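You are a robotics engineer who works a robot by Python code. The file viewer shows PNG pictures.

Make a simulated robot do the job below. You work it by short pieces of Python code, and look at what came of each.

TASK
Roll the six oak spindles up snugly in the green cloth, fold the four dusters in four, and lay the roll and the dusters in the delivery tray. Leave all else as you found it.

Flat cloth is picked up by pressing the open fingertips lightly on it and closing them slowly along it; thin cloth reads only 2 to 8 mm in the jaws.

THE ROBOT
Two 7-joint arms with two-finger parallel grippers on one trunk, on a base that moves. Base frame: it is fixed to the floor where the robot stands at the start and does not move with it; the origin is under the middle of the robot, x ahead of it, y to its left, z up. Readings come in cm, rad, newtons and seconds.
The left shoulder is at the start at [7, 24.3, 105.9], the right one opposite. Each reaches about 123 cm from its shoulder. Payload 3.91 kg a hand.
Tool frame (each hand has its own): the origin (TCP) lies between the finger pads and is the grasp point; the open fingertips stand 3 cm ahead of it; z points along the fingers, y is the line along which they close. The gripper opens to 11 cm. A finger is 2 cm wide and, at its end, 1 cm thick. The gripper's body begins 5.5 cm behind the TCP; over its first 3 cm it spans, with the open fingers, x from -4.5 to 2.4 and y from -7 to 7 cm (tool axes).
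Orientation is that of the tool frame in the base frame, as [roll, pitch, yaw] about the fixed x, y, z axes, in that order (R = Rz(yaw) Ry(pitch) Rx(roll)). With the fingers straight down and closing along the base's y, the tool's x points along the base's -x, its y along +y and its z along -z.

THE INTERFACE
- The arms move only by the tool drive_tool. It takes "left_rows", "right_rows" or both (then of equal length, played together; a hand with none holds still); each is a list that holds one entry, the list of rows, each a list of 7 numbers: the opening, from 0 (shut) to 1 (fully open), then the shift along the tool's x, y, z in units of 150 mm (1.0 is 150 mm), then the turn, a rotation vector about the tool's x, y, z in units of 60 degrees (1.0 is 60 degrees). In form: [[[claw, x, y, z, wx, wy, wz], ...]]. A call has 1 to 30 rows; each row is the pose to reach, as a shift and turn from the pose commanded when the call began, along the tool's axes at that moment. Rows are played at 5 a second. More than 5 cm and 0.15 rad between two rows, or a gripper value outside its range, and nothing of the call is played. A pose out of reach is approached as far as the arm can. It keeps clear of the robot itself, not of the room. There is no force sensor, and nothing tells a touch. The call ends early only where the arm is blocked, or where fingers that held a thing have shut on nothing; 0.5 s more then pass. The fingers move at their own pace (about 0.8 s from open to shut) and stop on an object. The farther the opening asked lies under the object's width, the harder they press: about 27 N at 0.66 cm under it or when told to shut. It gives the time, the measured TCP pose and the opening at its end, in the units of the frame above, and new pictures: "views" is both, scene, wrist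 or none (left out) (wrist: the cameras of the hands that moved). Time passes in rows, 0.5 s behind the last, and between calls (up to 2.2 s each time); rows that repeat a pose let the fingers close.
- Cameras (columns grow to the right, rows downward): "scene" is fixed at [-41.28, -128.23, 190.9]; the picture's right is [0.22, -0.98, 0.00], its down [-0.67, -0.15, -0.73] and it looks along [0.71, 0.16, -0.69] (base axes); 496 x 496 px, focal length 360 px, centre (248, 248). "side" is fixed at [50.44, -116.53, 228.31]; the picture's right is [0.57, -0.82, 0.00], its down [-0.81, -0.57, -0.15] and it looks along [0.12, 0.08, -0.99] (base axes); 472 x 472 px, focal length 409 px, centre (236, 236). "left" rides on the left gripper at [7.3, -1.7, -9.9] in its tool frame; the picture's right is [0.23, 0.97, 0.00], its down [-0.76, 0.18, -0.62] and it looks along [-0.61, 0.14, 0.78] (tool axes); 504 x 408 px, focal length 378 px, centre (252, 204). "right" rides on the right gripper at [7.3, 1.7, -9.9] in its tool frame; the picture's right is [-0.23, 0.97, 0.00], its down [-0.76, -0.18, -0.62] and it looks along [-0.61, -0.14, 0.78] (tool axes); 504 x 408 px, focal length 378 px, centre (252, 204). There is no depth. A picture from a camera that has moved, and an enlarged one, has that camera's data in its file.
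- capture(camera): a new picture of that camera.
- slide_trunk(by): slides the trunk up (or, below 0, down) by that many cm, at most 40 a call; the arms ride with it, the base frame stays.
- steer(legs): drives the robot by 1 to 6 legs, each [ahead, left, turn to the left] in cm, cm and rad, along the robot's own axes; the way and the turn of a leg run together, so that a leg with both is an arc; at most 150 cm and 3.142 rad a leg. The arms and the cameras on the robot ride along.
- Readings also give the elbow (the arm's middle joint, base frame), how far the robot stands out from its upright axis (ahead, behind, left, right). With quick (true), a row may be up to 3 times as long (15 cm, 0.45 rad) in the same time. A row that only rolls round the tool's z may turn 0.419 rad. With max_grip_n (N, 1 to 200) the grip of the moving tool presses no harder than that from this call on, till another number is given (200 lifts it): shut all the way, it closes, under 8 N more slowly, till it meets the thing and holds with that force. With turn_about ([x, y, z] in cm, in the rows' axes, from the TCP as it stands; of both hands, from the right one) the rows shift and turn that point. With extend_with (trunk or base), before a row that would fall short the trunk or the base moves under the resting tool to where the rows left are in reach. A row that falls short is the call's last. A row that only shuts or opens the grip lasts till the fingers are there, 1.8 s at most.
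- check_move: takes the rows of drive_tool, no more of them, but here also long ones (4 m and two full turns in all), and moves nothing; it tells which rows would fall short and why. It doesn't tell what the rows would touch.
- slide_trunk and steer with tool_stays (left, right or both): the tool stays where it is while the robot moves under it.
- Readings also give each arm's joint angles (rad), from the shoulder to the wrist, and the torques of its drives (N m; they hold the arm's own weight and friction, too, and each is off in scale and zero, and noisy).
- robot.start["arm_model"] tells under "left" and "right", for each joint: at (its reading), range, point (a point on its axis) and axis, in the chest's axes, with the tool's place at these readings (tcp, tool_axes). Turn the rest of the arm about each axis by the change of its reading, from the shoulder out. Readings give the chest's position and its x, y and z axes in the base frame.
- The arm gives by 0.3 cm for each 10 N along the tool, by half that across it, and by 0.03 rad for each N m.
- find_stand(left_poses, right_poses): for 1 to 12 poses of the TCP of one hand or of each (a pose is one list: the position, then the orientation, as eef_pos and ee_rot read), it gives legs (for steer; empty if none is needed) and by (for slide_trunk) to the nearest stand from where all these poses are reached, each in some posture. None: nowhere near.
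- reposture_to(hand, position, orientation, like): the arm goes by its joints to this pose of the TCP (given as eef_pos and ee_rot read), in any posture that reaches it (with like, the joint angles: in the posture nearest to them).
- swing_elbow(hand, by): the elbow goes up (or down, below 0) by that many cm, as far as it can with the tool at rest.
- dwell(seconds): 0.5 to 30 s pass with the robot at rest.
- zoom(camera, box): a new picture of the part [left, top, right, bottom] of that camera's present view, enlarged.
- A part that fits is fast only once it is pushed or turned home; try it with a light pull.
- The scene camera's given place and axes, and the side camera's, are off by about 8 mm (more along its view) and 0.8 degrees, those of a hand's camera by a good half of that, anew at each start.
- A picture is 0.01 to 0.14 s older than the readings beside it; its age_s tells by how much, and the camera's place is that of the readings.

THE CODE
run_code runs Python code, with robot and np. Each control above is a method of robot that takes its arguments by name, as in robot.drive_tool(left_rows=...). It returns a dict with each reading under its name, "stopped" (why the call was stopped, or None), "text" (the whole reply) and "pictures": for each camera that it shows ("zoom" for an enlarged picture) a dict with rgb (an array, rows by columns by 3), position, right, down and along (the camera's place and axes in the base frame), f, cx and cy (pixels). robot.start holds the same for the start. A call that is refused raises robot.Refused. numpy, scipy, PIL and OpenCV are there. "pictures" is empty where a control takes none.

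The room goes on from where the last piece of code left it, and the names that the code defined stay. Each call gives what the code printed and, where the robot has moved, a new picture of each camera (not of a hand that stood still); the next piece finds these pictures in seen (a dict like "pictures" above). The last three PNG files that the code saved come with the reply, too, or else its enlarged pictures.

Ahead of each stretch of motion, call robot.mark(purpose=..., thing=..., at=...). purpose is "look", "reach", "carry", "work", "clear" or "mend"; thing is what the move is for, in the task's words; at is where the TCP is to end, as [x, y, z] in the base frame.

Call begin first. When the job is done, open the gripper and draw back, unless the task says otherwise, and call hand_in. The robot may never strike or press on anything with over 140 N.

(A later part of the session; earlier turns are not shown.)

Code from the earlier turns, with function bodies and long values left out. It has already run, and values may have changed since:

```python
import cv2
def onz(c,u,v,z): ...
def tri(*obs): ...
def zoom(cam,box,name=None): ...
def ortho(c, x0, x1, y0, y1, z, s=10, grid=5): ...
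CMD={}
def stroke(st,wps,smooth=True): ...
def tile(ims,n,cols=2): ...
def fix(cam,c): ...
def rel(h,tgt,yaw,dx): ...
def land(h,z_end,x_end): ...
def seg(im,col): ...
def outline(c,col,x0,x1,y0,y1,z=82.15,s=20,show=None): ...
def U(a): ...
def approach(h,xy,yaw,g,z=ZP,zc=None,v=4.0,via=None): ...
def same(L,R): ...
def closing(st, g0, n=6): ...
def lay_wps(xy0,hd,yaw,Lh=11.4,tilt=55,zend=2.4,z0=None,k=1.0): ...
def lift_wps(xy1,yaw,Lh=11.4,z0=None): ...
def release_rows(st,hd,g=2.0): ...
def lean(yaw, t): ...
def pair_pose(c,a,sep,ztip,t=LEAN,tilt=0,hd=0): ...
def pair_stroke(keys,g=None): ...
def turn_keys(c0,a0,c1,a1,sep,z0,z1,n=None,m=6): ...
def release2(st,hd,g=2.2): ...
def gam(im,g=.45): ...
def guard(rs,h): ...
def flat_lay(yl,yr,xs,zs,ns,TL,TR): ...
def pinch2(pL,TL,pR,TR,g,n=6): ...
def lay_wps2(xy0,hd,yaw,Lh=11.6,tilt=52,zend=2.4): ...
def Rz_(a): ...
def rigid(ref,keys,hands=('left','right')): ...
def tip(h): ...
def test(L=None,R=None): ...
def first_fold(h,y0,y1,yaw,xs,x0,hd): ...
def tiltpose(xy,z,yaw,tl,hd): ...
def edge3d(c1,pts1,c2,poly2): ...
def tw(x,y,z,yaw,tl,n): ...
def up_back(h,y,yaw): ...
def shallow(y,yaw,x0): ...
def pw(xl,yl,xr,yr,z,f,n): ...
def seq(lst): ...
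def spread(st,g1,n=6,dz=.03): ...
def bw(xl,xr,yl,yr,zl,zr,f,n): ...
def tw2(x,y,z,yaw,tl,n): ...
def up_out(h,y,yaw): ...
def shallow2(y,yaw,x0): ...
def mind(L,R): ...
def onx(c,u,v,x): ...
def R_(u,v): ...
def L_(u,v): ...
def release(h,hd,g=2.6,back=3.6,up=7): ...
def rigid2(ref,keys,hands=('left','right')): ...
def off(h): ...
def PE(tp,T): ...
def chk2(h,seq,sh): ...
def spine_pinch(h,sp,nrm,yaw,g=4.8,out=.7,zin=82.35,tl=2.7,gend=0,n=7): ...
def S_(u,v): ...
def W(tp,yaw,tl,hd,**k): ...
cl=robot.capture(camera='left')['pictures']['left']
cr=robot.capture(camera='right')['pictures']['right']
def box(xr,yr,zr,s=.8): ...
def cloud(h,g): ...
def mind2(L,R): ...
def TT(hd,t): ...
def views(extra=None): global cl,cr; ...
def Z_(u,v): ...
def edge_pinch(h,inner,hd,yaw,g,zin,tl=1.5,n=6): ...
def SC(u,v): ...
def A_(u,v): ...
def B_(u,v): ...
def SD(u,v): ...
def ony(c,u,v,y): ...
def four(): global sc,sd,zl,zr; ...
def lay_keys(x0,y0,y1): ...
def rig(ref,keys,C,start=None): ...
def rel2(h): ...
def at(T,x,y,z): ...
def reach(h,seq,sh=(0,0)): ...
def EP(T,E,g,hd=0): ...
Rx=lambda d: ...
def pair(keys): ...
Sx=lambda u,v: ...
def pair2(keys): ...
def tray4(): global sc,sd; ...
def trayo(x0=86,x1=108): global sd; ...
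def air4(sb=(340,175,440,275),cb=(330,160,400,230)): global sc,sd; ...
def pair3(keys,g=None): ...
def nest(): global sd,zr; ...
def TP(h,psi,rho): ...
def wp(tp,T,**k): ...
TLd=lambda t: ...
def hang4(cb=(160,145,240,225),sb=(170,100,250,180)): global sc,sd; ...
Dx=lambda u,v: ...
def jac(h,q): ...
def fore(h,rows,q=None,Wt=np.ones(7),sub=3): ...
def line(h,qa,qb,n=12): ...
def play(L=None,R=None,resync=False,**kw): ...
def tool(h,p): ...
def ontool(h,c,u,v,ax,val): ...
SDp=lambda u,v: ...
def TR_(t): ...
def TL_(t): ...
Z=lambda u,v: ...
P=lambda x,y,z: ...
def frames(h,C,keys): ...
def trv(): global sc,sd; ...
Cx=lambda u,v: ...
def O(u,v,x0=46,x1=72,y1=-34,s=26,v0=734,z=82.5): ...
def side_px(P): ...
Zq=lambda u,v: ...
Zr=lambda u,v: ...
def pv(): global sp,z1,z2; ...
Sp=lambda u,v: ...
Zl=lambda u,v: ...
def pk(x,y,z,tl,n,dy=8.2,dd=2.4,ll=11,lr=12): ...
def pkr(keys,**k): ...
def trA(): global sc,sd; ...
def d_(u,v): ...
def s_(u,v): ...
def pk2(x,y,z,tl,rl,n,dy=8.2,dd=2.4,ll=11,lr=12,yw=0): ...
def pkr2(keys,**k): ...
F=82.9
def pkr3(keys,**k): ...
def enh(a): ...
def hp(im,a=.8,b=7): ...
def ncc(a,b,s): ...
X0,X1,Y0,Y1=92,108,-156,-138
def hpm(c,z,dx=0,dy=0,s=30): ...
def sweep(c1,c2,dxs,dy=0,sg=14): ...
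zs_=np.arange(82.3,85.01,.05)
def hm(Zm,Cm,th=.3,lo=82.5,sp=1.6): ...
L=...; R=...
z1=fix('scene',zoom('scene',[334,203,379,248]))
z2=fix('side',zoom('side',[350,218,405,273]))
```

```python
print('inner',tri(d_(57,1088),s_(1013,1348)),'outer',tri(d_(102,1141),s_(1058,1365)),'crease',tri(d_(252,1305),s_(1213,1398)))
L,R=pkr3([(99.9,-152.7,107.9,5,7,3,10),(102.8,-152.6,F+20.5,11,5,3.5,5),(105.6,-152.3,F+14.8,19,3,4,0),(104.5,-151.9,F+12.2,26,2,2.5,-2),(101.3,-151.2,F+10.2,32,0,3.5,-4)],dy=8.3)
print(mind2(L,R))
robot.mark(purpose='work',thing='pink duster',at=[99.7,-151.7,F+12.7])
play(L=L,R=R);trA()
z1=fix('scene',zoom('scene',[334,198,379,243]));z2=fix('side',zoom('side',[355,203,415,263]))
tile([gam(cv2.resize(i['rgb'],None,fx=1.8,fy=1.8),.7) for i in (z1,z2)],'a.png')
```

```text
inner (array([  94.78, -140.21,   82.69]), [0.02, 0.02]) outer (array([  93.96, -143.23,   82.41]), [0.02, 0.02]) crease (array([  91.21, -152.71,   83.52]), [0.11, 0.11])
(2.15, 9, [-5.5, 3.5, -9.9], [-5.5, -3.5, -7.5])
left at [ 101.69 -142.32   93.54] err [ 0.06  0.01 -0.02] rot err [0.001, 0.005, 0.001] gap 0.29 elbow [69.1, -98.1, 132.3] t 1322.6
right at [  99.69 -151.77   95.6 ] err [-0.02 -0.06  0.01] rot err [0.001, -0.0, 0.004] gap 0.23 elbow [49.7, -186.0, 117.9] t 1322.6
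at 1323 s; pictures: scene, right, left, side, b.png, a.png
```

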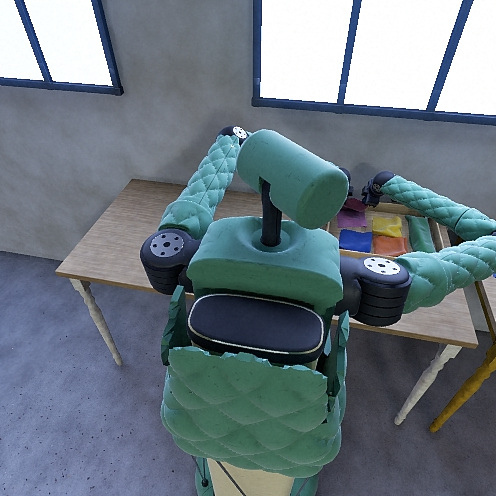

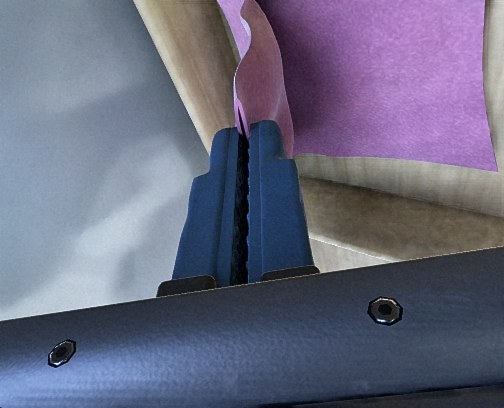

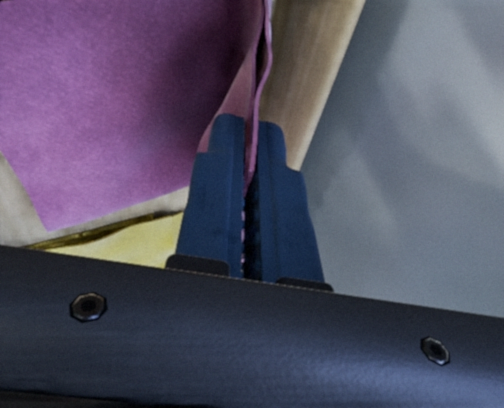

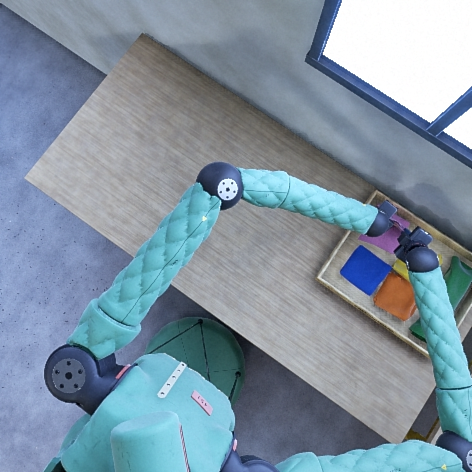

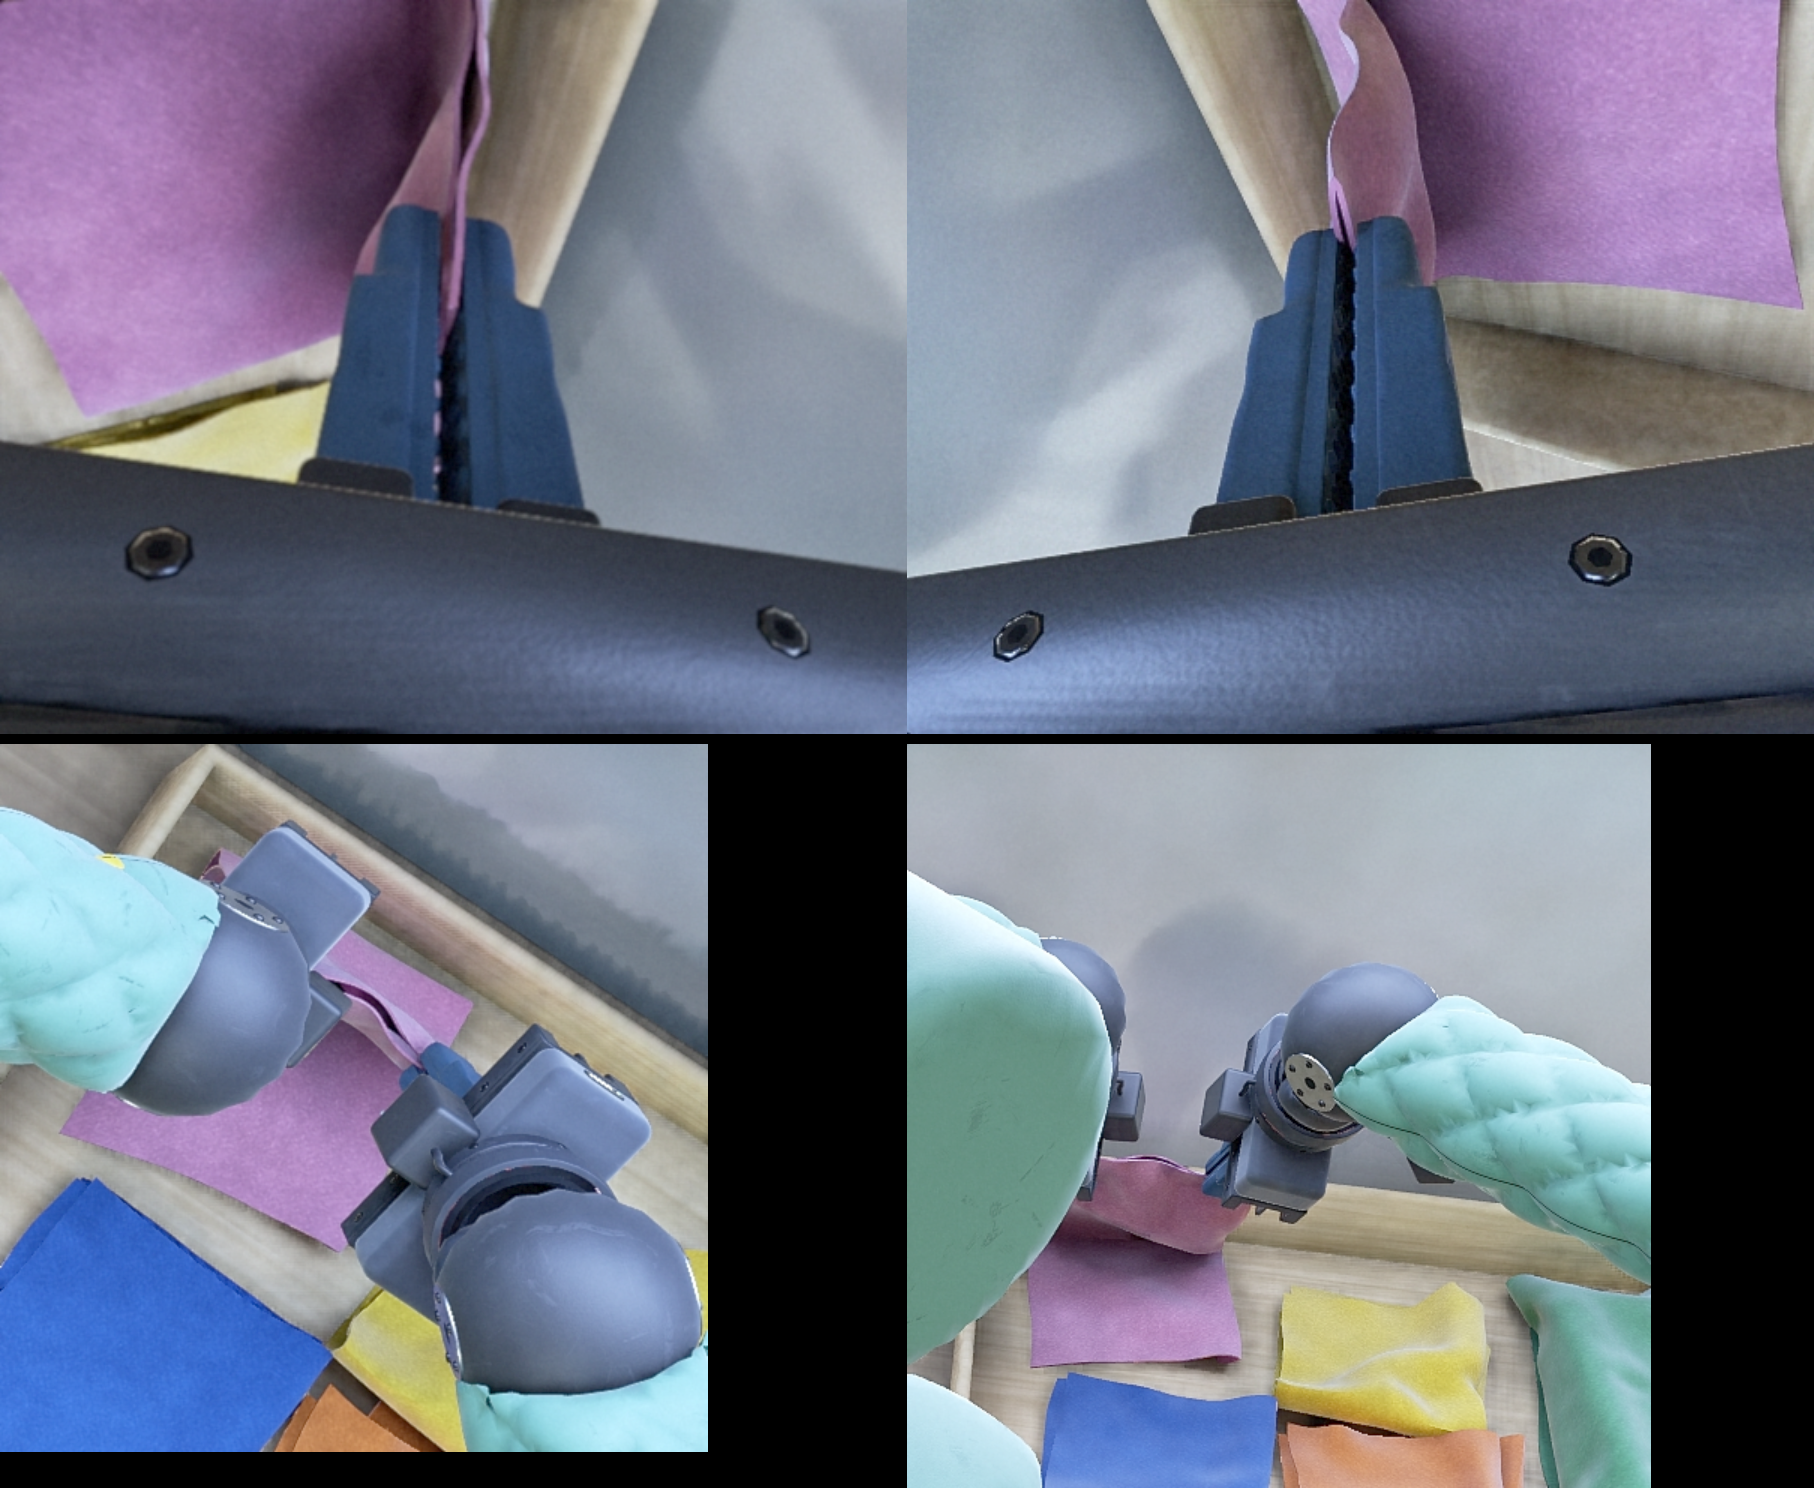

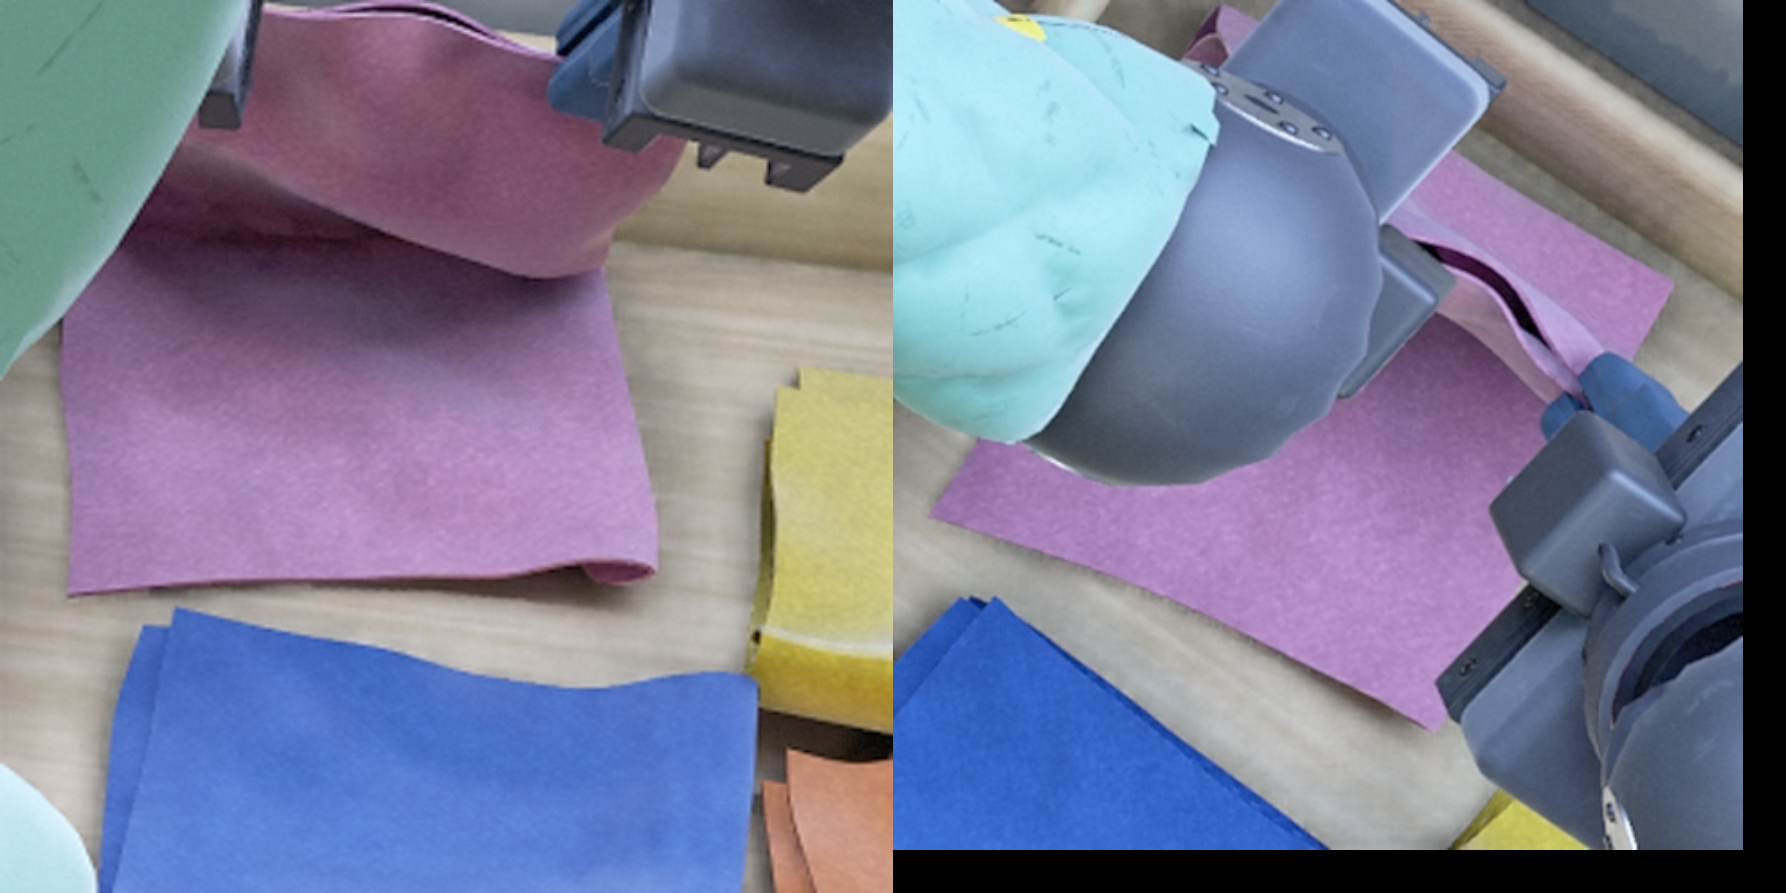

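```python
print('open',tri(d_(60,1133),s_(1030,1367)),'crease',tri(d_(337,1251),s_(1240,1360)))
zl=zoom('left',[0,0,250,250]);zr=zoom('right',[270,0,504,190])
V=sweep(zl,zr,np.arange(.4,.66,.05),sg=12)
Zm=zs_[V.argmax(0)];Cm=V.max(0)
print();print('      y',np.arange(-141,-154,-1))
for x in np.arange(105,93,-1):
    r=int((X1-x)*30);print(x,' '.join(f'{Zm[r,int((Y1-y)*30)]-F:5.2f}' if Cm[r,int((Y1-y)*30)]>.33 else '  .  ' for y in np.arange(-141,-154,-1)))
z1=fix('side',zoom('side',[368,198,388,218]));z2=fix('side',zoom('side',[390,210,410,230]));z3=zoom('right',[190,0,310,120])
tile([hm(Zm,Cm,.33)]+[gam(cv2.resize(i['rgb'],None,fx=1.6,fy=1.6),.7) for i in (z3,z1,z2)],'b.png')
```

```text
open (array([  93.11, -141.41,   82.63]), [0.02, 0.02]) crease (array([  95.51, -154.54,   83.48]), [0.07, 0.07])
0.4 0.209 | 0.45 0.257 | 0.5 0.362 | 0.55 0.398 | 0.6 0.323 | 0.65 0.23 | 
      y [-141 -142 -143 -144 -145 -146 -147 -148 -149 -150 -151 -152 -153]
105   .     .   -0.25   .     .     .     .     .     .     .     .     .     .  
104   .   -0.25   .   -0.00  0.05  0.10  0.10  2.05 -0.10 -0.15   .     .     .  
103   .   -0.15 -0.05  0.10  0.20  0.25  0.30  0.60  0.05 -0.00   .    0.40   .  
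102   .   -0.15 -0.00  0.10  0.20  0.35  0.40   .     .     .     .     .     .  
101   .   -0.15 -0.10 -0.00   .    0.30  0.45  0.55   .     .     .     .     .  
100   .   -0.25 -0.20 -0.20   .     .     .    0.60  0.65  0.70  0.70   .     .  
99   .   -0.30 -0.25 -0.25 -0.20   .     .     .    0.65  0.75  0.75  0.80   .  
98   .   -0.30 -0.25 -0.25 -0.20 -0.15   .     .     .    0.70  0.70   .     .  
97   .   -0.30 -0.25 -0.25 -0.25 -0.15 -0.10   .     .     .    0.45   .     .  
96   .     .     .   -0.25 -0.20 -0.20 -0.20   .     .    0.10  1.90   .     .  
95   .     .     .     .     .   -0.20 -0.25 -0.20 -0.05  0.05   .     .     .  
94   .     .     .     .     .     .     .     .     .     .     .     .     .
at 1323 s; pictures: b.png
```

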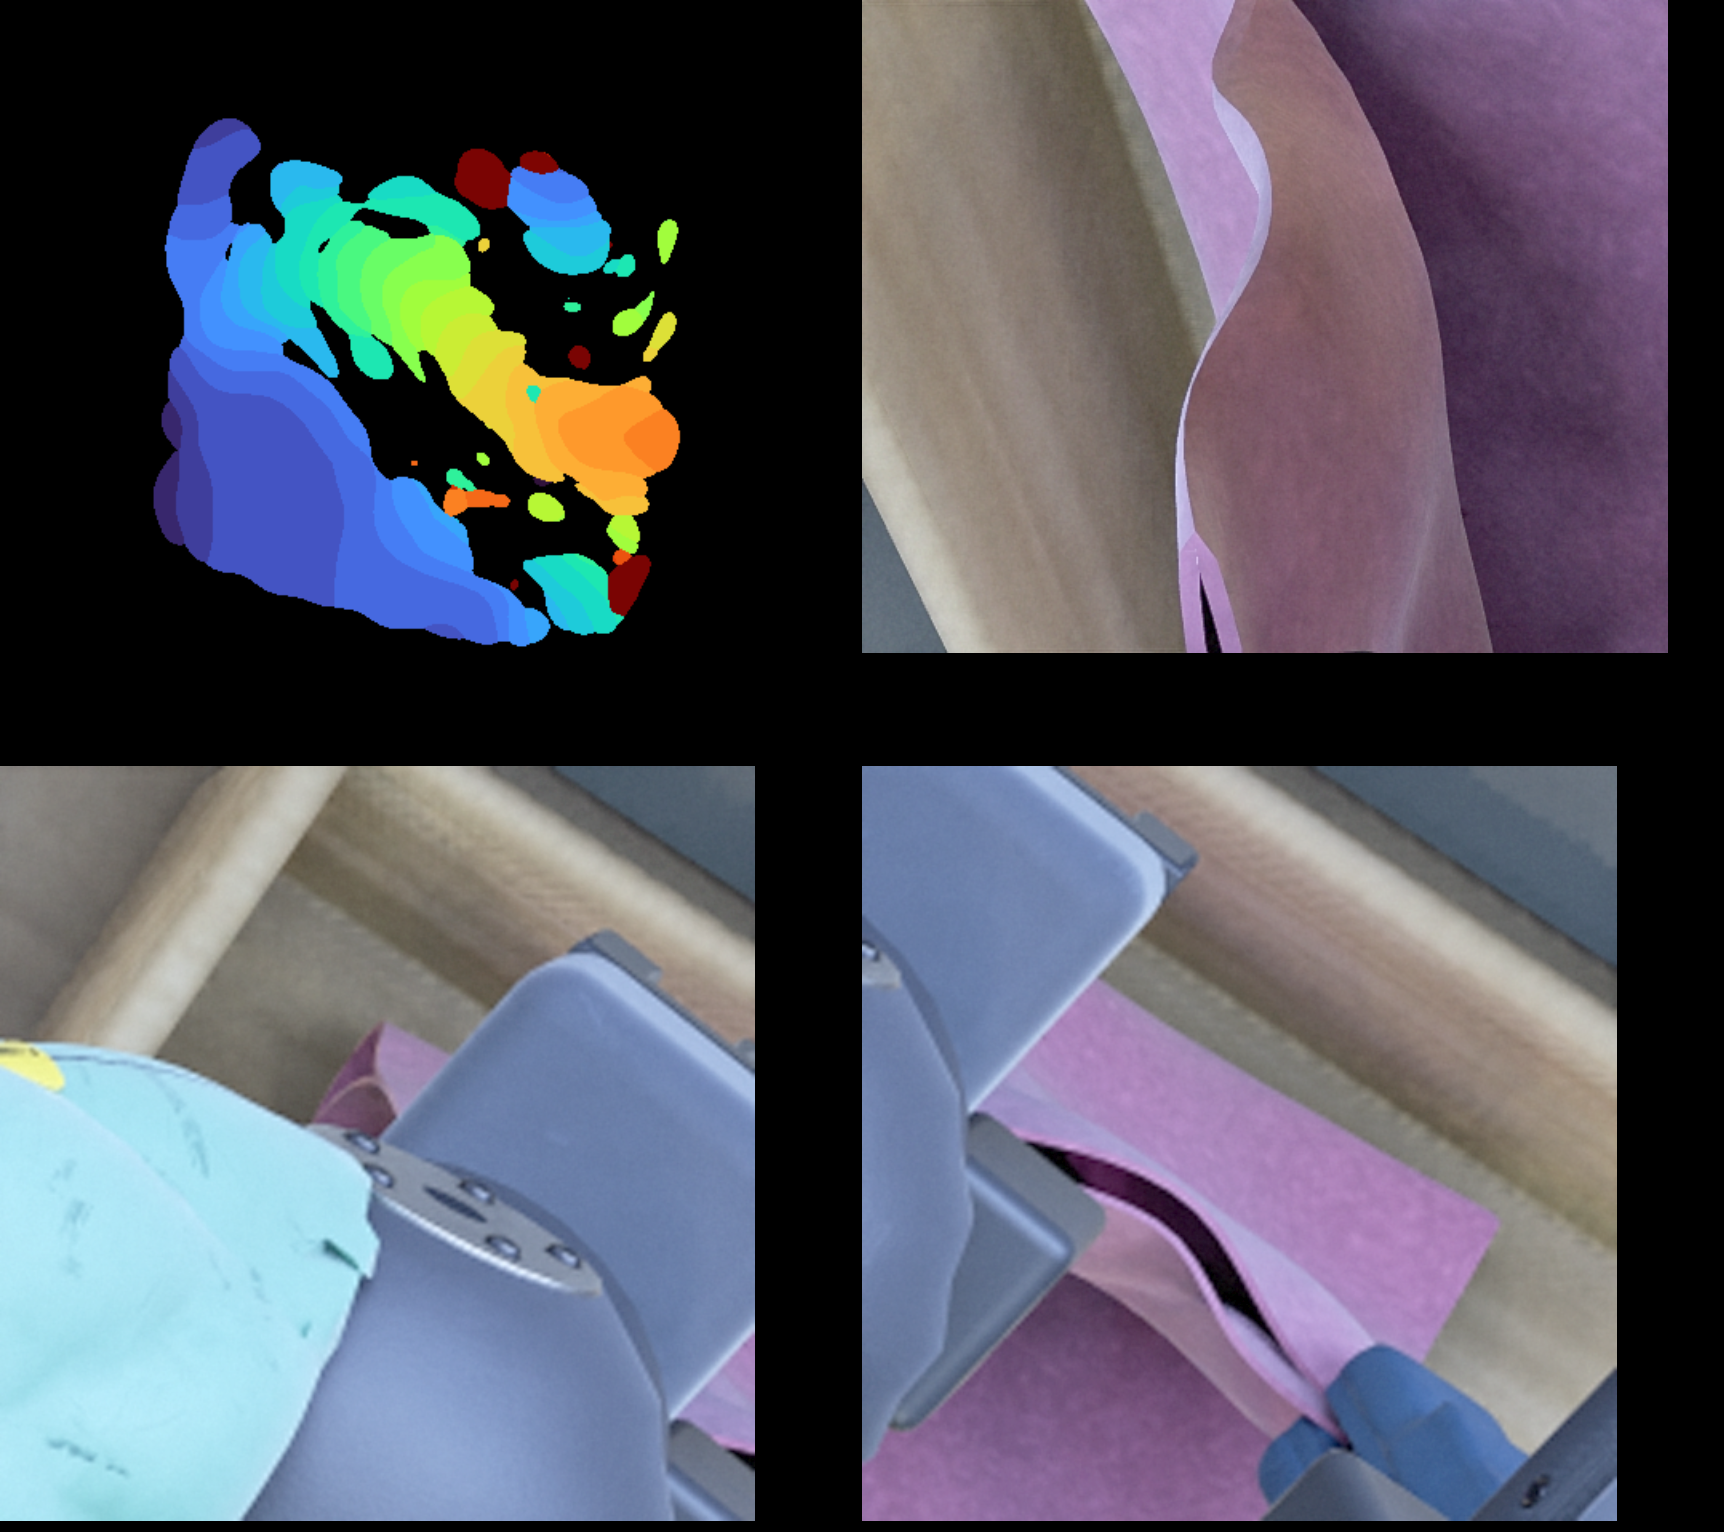

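```python
def avgzoom(cam,box,n=3,fx=True):
    zz=[zoom(cam,box) for _ in range(n)];z=dict(zz[0]);z['rgb']=np.mean([q['rgb'] for q in zz],0).round().astype('u1')
    return fix(cam,z) if fx else z
zr=avgzoom('right',[280,20,504,205],fx=False);zsc=avgzoom('scene',[334,208,364,232]);zsd=avgzoom('side',[356,225,396,255])
s=40;X0,X1,Y0,Y1=91.5,106,-154,-137.5
oo=[ortho(c,X0,X1,Y0,Y1,83.0,s,0) for c in (zr,zsc,zsd)]
def hpf(o):
    g=np.log(o.astype('f4').sum(2)+10);return cv2.GaussianBlur(g,(0,0),1.6)-cv2.GaussianBlur(g,(0,0),8)
hh=[hpf(o) for o in oo]
def off(i,j,x,y,hx=.8,hy=.7,R=1.3,Ry=None):
    Ry=R if Ry is None else Ry
    r=int((X1-x)*s);c=int((Y1-y)*s);a=int(hx*s);b=int(hy*s);A=int(R*s);B=int(Ry*s)
    P=np.pad(hh[j],100);T=hh[i][r-a:r+a,c-b:c+b];W=P[100+r-a-A:100+r+a+A,100+c-b-B:100+c+b+B]
    M=cv2.matchTemplate(np.clip(W,-.03,.03),np.clip(T,-.03,.03),cv2.TM_CCOEFF_NORMED);k=np.unravel_index(M.argmax(),M.shape)
    return -(k[0]-A)/s,-(k[1]-B)/s,M.max()
for x in (94.8,96,97.5,99,100.5,102):
    print(x,'floor %5.2f (%.2f)|'%off(0,1,x,-140.2,1.2,.5,.9,.05)[::2],' '.join('%5.2f,%5.2f(%.1f)'%off(0,1,x,y) for y in (-142.7,-143.7,-144.7,-146,-147.5)))
tile([gam(o,.7) for o in oo],'b.png',3)
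```

```text
94.8 floor -0.50 (0.52)| -0.17, 0.12(0.7) -0.10, 0.07(0.7) -0.07, 0.05(0.8) -0.15, 0.07(0.7) -0.20, 0.05(0.6)
96 floor -0.50 (0.50)| -0.15, 0.12(0.7) -0.10, 0.07(0.7) -0.07, 0.07(0.8) -0.05, 0.05(0.7) -0.05, 0.05(0.7)
97.5 floor -0.47 (0.39)| -0.15, 0.12(0.7) -0.10, 0.07(0.7) -0.10, 0.10(0.7) -0.03, 0.03(0.7)  0.15,-0.10(0.4)
99 floor -0.45 (0.36)| -0.12, 0.10(0.7) -0.10, 0.07(0.7) -0.10, 0.07(0.7)  0.00, 0.00(0.5)  0.47,-0.42(0.4)
100.5 floor -0.42 (0.44)| -0.07, 0.05(0.7) -0.07, 0.05(0.7) -0.03, 0.00(0.5)  0.20,-0.23(0.3)  0.65,-0.60(0.5)
102 floor -0.42 (0.21)|  0.00,-0.07(0.6)  0.10,-0.17(0.5)  0.20,-0.28(0.5)  0.42,-0.47(0.6)  0.55,-0.55(0.5)
at 1323 s; pictures: b.png
```

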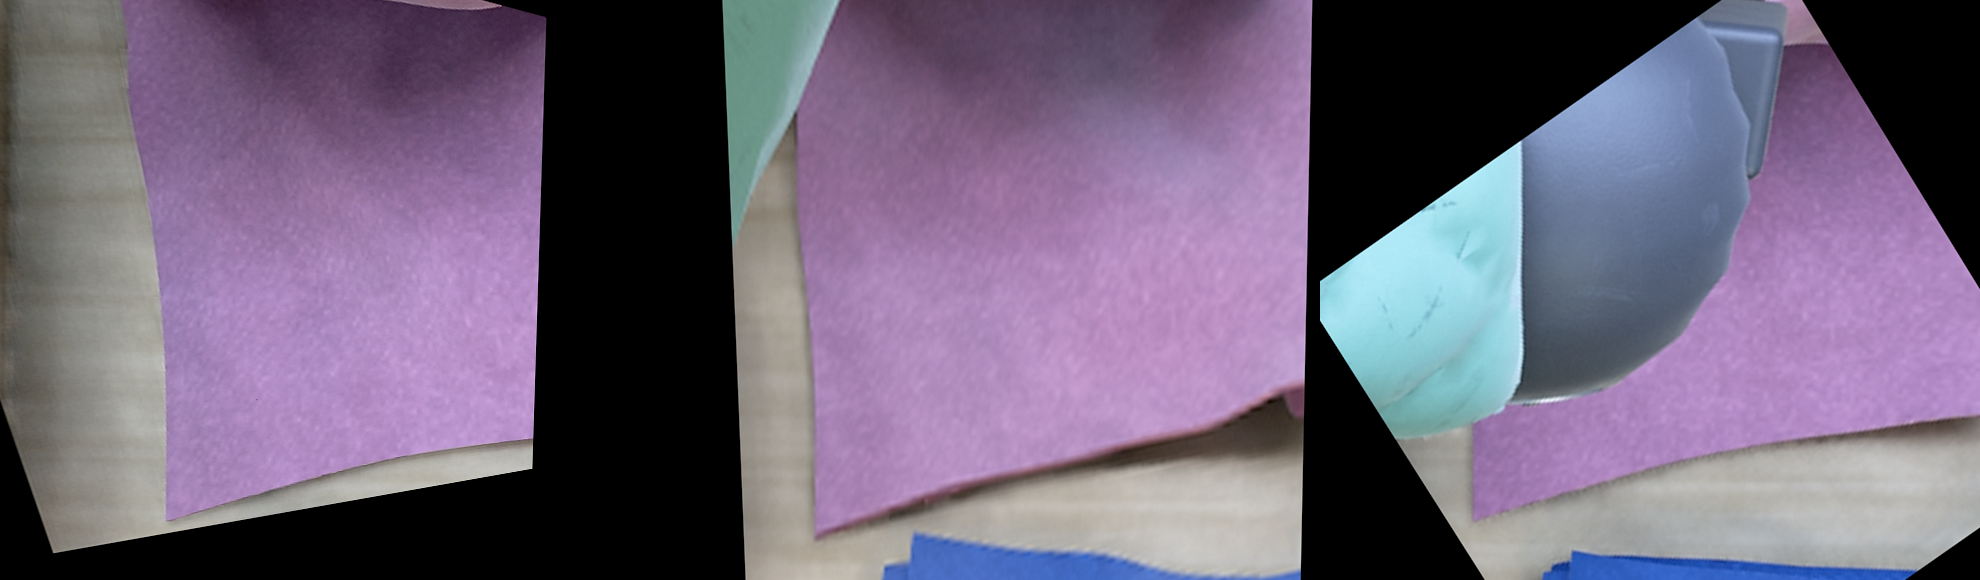

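```python
def pkr4(keys,**k):
    Lw=[];Rw=[]
    for q in keys:
        l,r=pk2(*q[:6],yw=q[6],**k);l['p']=l['p']+np.array(q[7],float);Lw.append(l);Rw.append(r)
    return stroke(CMD['left'],Lw),stroke(CMD['right'],Rw)
L,R=pkr4([(98.2,-151.6,F+7.4,37,0,3.5,1,(0,0,.2)),(96.0,-151.9,F+4.3,41,0,3.5,5,(0,0,.7)),(95.4,-151.95,F+2.7,42,0,3,6,(.3,0,1.1))],dy=8.2)
print(mind2(L,R));test(L,R)
for h,r in(('left',L),('right',R)):
    o=fore(h,r);print(h,min(x[1][2] for x in o),min(abs(x[0][5]) for x in o),o[-1][1].round(1),o[-1][0].round(2),(r[-1][0]+3*r[-1][1][:,2]).round(2))
    c=r[-1][0]+cloud(h,.3)@r[-1][1].T;b=c[cloud(h,.3)[:,2]<-5.4];print(' lowest body',b[b[:,2].argmin()].round(1),' over rim',c[c[:,1]>-138][:,2].min() if h=='left' else '')
```

```text
(1.91, 11, [-5.5, 1.9, -9.1], [-5.5, -2.7, -7.5])
left 12 rows; max step 1.35 0.035
right 12 rows; max step 1.26 0.035
every row is in reach
left 128.76620274284647 0.7151249475493311 [  69.6 -101.1  128.8] [ 1.64 -0.05 -2.2   1.41  0.82 -0.9   0.42] [  96.44 -143.63   84.92]
 lowest body [  85.6 -140.8   86.1]  over rim 89.10380426786563
right 114.54459728836977 0.6479305826407521 [  44.6 -189.2  114.5] [ 1.13  1.05 -1.48  1.79  0.87 -0.65 -0.73] [  95.4  -151.95   85.6 ]
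 lowest body [  85.5 -157.1   86.7]  over rim 
at 1323 s; pictures: scene, side
```

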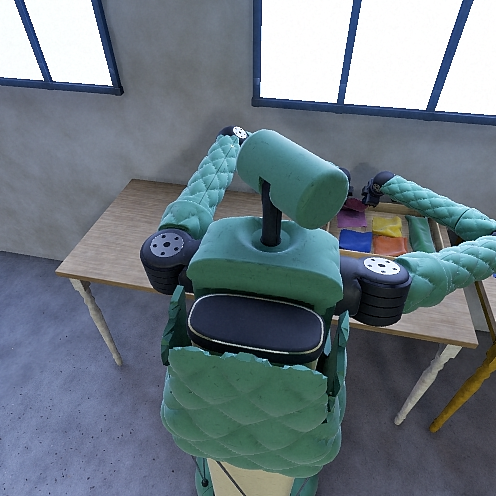

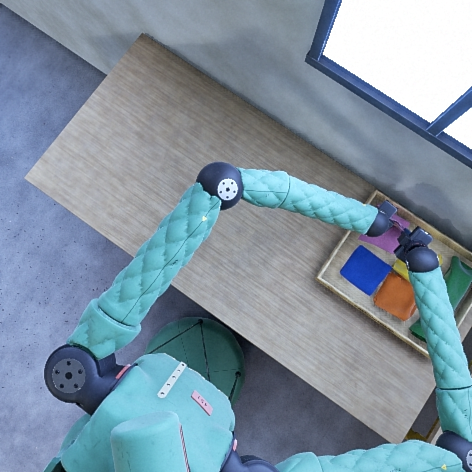

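```python
L,R=pkr4([(98.2,-151.6,F+7.4,36,0,3.5,1,(0,0,.2)),(96.0,-151.9,F+4.3,38.5,0,3.5,5,(0,0,.75)),(95.4,-151.95,F+2.7,39,0,3,6,(.35,0,1.2))],dy=8.2)
for h,r in(('left',L),('right',R)):
    o=fore(h,r);print(h,min(x[1][2] for x in o),min(abs(x[0][5]) for x in o))
robot.mark(purpose='work',thing='pink duster',at=list(R[-1][0].round(1)))
play(L=L,R=R);trA()
```

```text
left 129.05803512142649 0.7155245663390359
right 114.93815114215776 0.6865902240578439
left at [  94.56 -143.2    87.16] err [ 0.07  0.06 -0.06] rot err [0.004, 0.005, 0.0] gap 0.29 elbow [69.2, -100.4, 130.0] t 1325.4
right at [  93.68 -152.77   87.97] err [ 0.05 -0.01  0.09] rot err [-0.002, 0.003, 0.002] gap 0.23 elbow [44.4, -189.1, 115.1] t 1325.4
at 1325 s; pictures: scene, right, left, side, b.png
```

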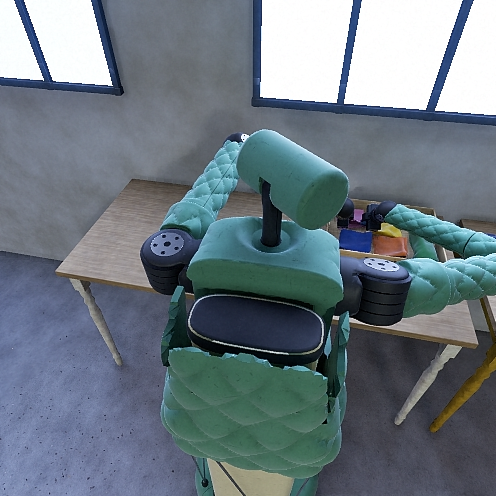

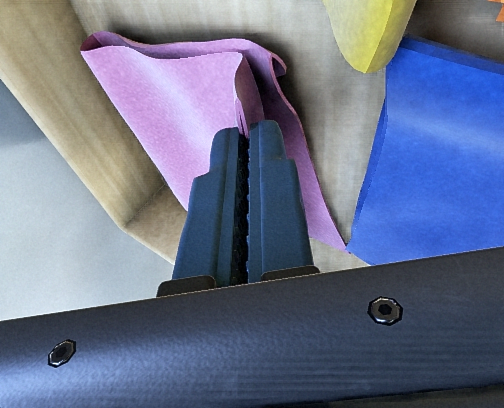

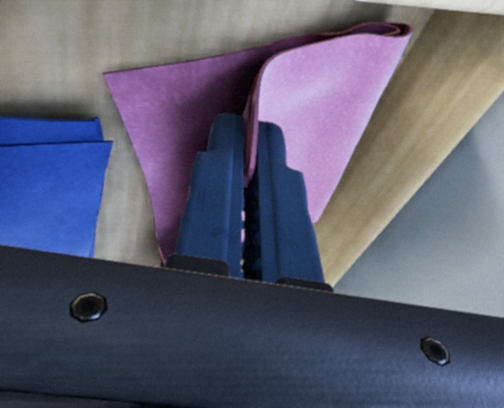

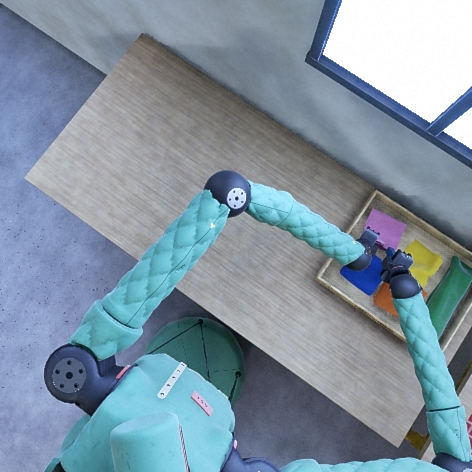

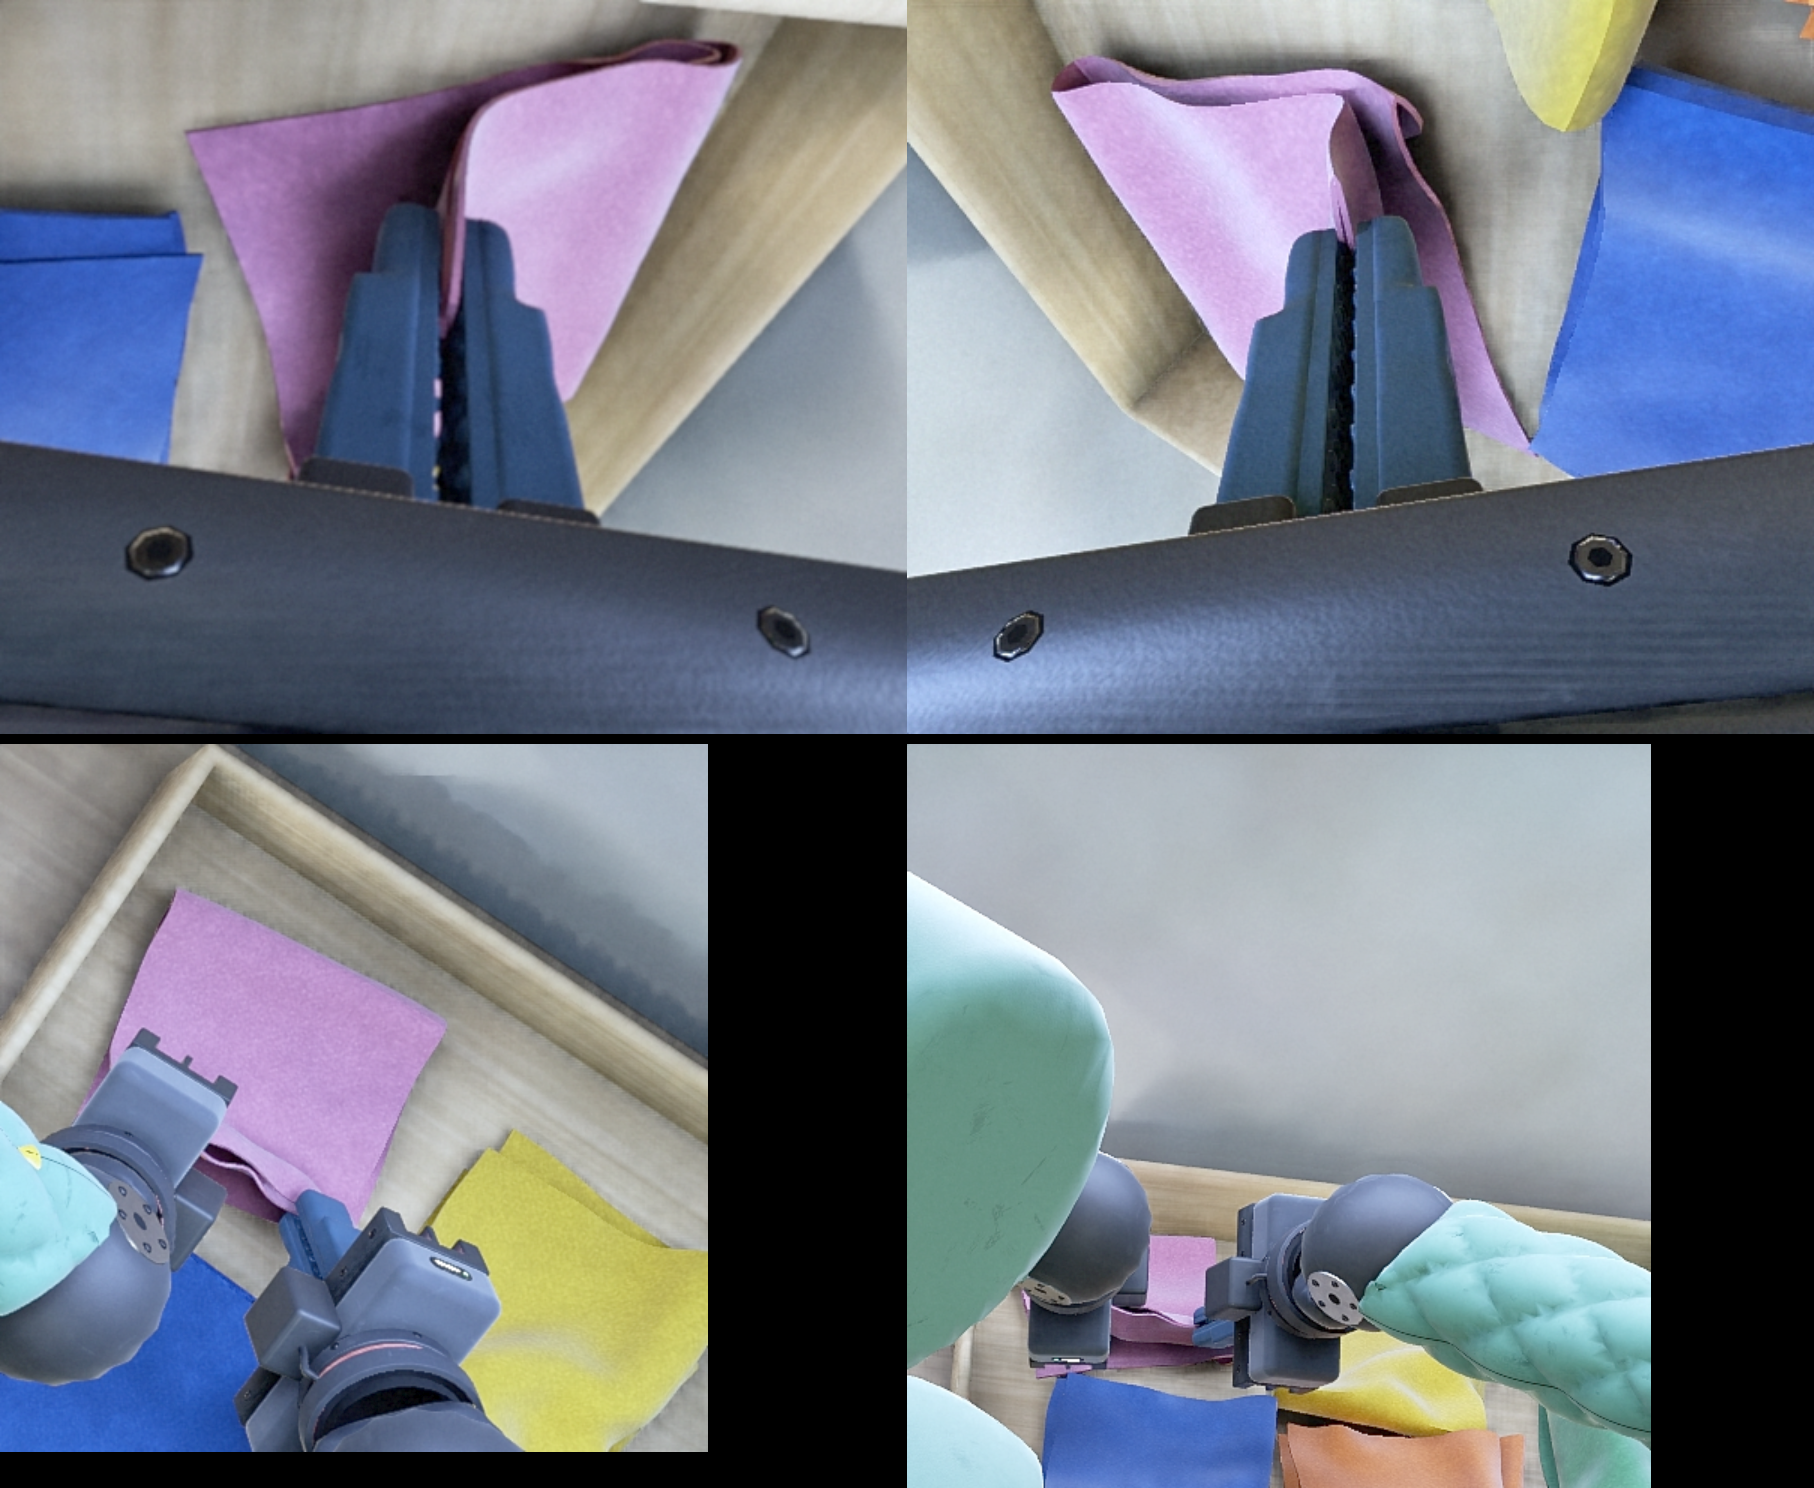

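```python
def l_(u,v): return (cl,u/1.8,v/1.8)
def r_(u,v): return (cr,(u-907)/1.8,v/1.8)
print('inner corner',onz(*l_(187,131),82.8).round(1),onz(*s_(1035,1378),82.8).round(1),tri(l_(187,131),r_(1541,456)))
print('crease corner',onz(*r_(1420,132),83.4).round(1),onz(*r_(1410,100),84).round(1))
print('spine',tri(l_(740,52),d_(180,887)),tri(r_(1053,92),d_(446,1022)))
print('blue corner',tri(l_(202,254),r_(1533,440)))
z1=zoom('right',[225,20,365,160]);z2=zoom('right',[250,130,390,270]);z3=zoom('left',[90,40,290,270]);z4=avgzoom('scene',[334,212,370,236])
tile([gam(cv2.resize(i['rgb'],None,fx=1.7,fy=1.7),.55) for i in (z1,z2,z3,z4)],'b.png')
```

```text
inner corner [  91.5 -141.4   82.8] [  91.8 -141.7   82.8] (array([  91.83, -141.61,   82.48]), [0.2, 0.2])
crease corner [  95.4 -153.9   83.4] [  95.1 -155.1   84. ]
spine (array([ 105.65, -139.59,   83.64]), [0.07, 0.07]) (array([ 106.84, -152.73,   84.87]), [0.06, 0.06])
blue corner (array([  91.91, -143.72,   83.18]), [0.21, 0.21])
at 1325 s; pictures: b.png
```

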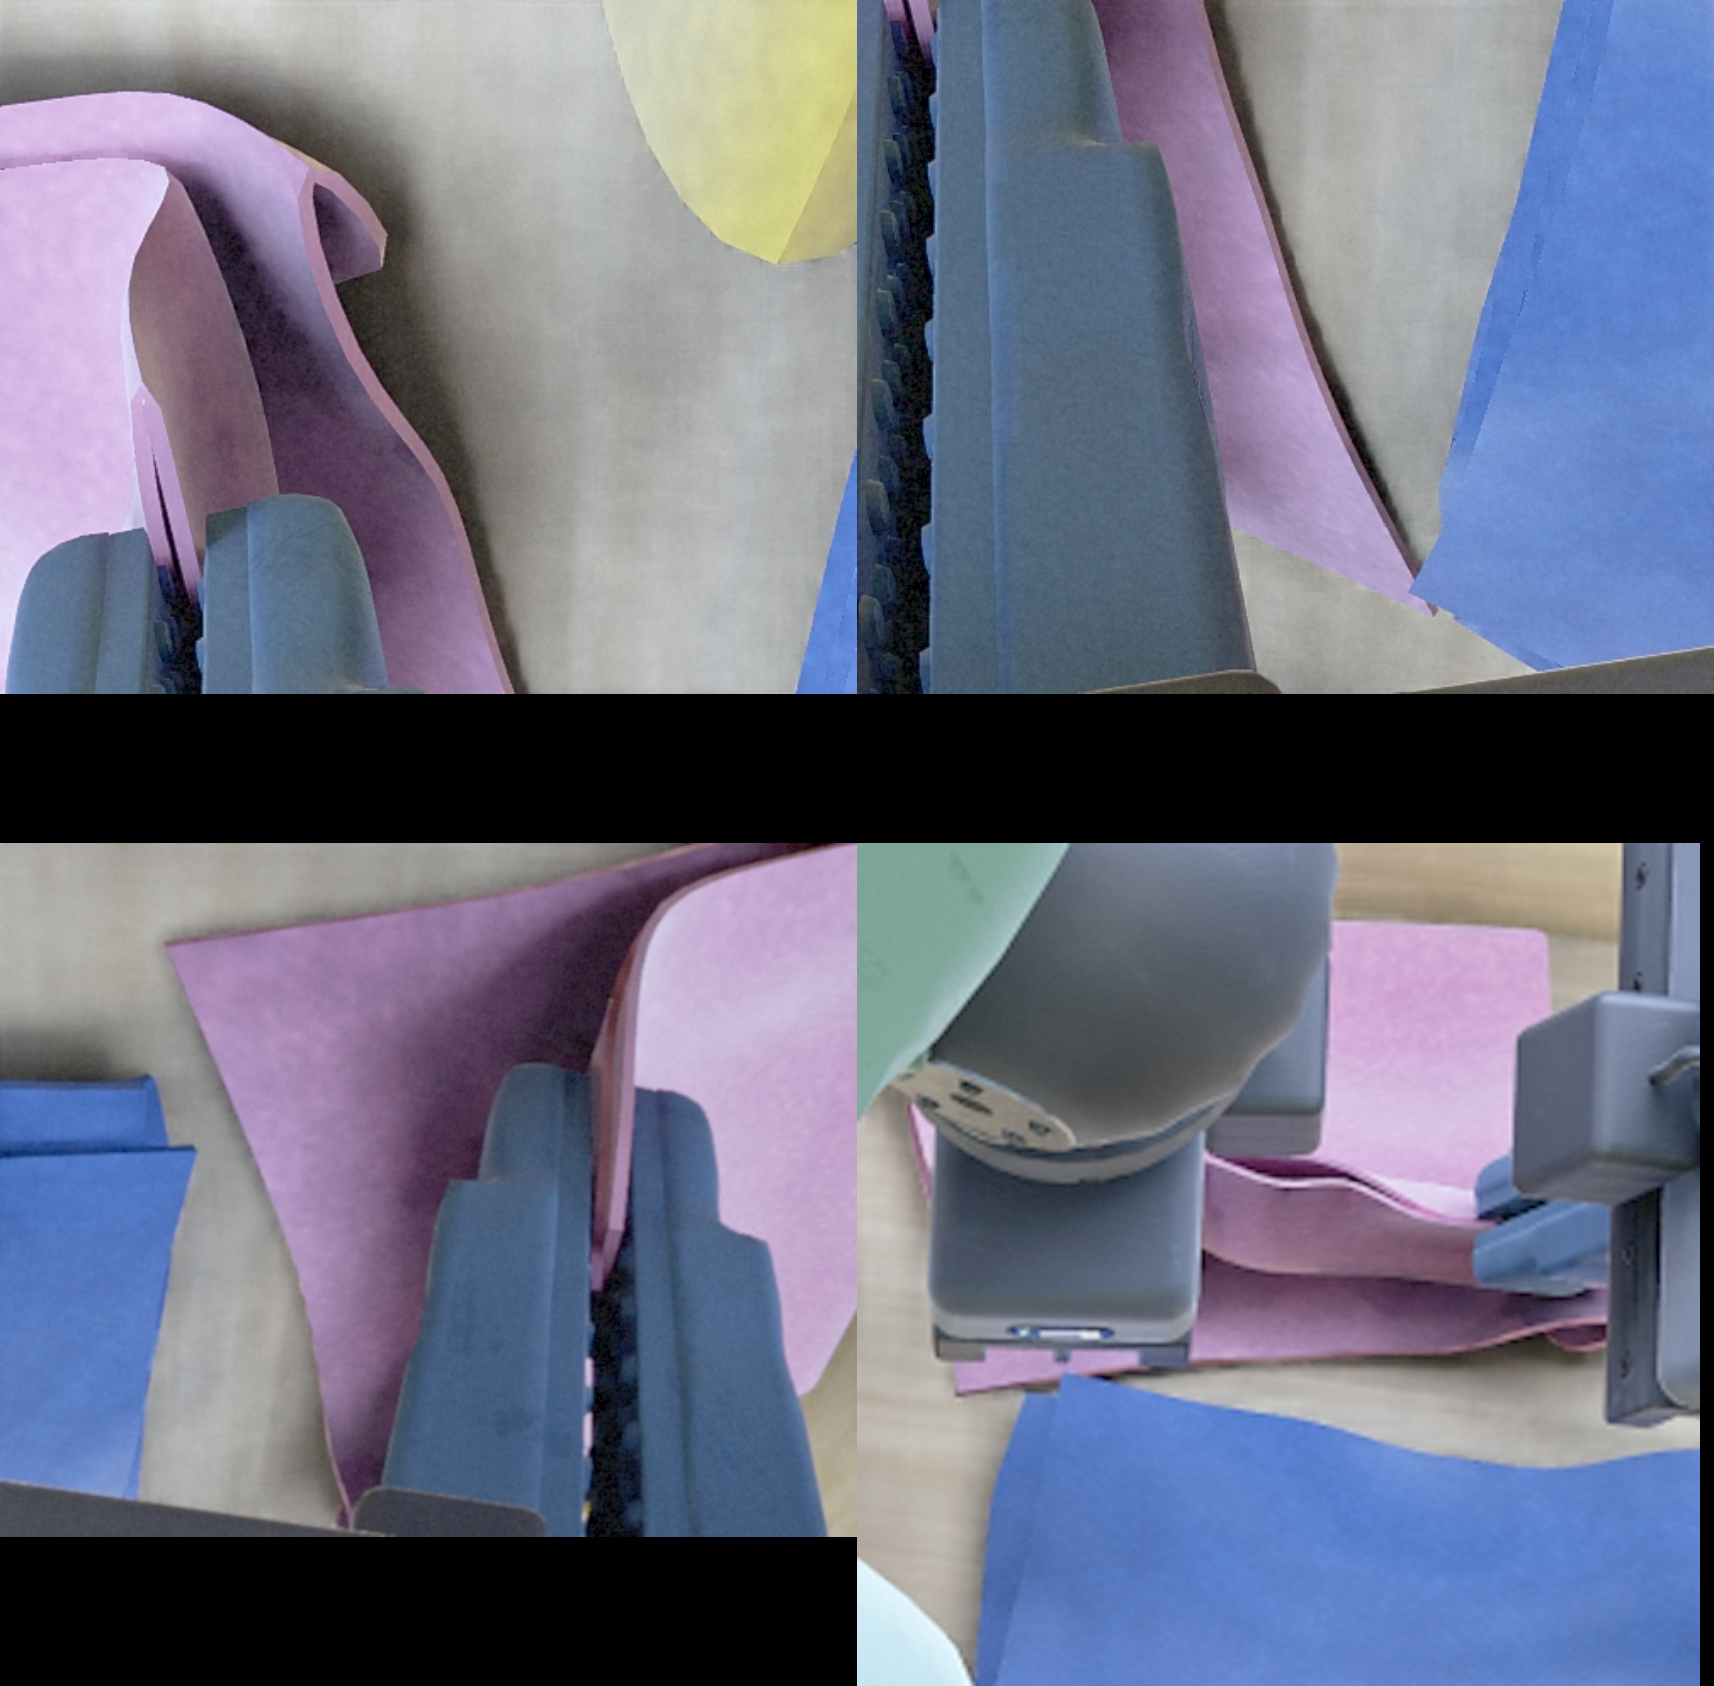

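```python
zl=avgzoom('left',[90,40,270,260],fx=False);zr=avgzoom('right',[270,90,390,270],fx=False);zsc=avgzoom('scene',[336,220,364,236])
s=50;X0,X1,Y0,Y1=90,100,-154,-139
oo=[ortho(c,X0,X1,Y0,Y1,83.0,s,0) for c in (zl,zsc,zr)]
hh=[hpf(o) for o in oo]
tile([gam(ortho(c,X0,X1,Y0,Y1,83.0,s,1),.6) for c in (zl,zsc,zr)]+[enh(oo[0])],'b.png',2)
```

```text
at 1325 s; pictures: b.png
```

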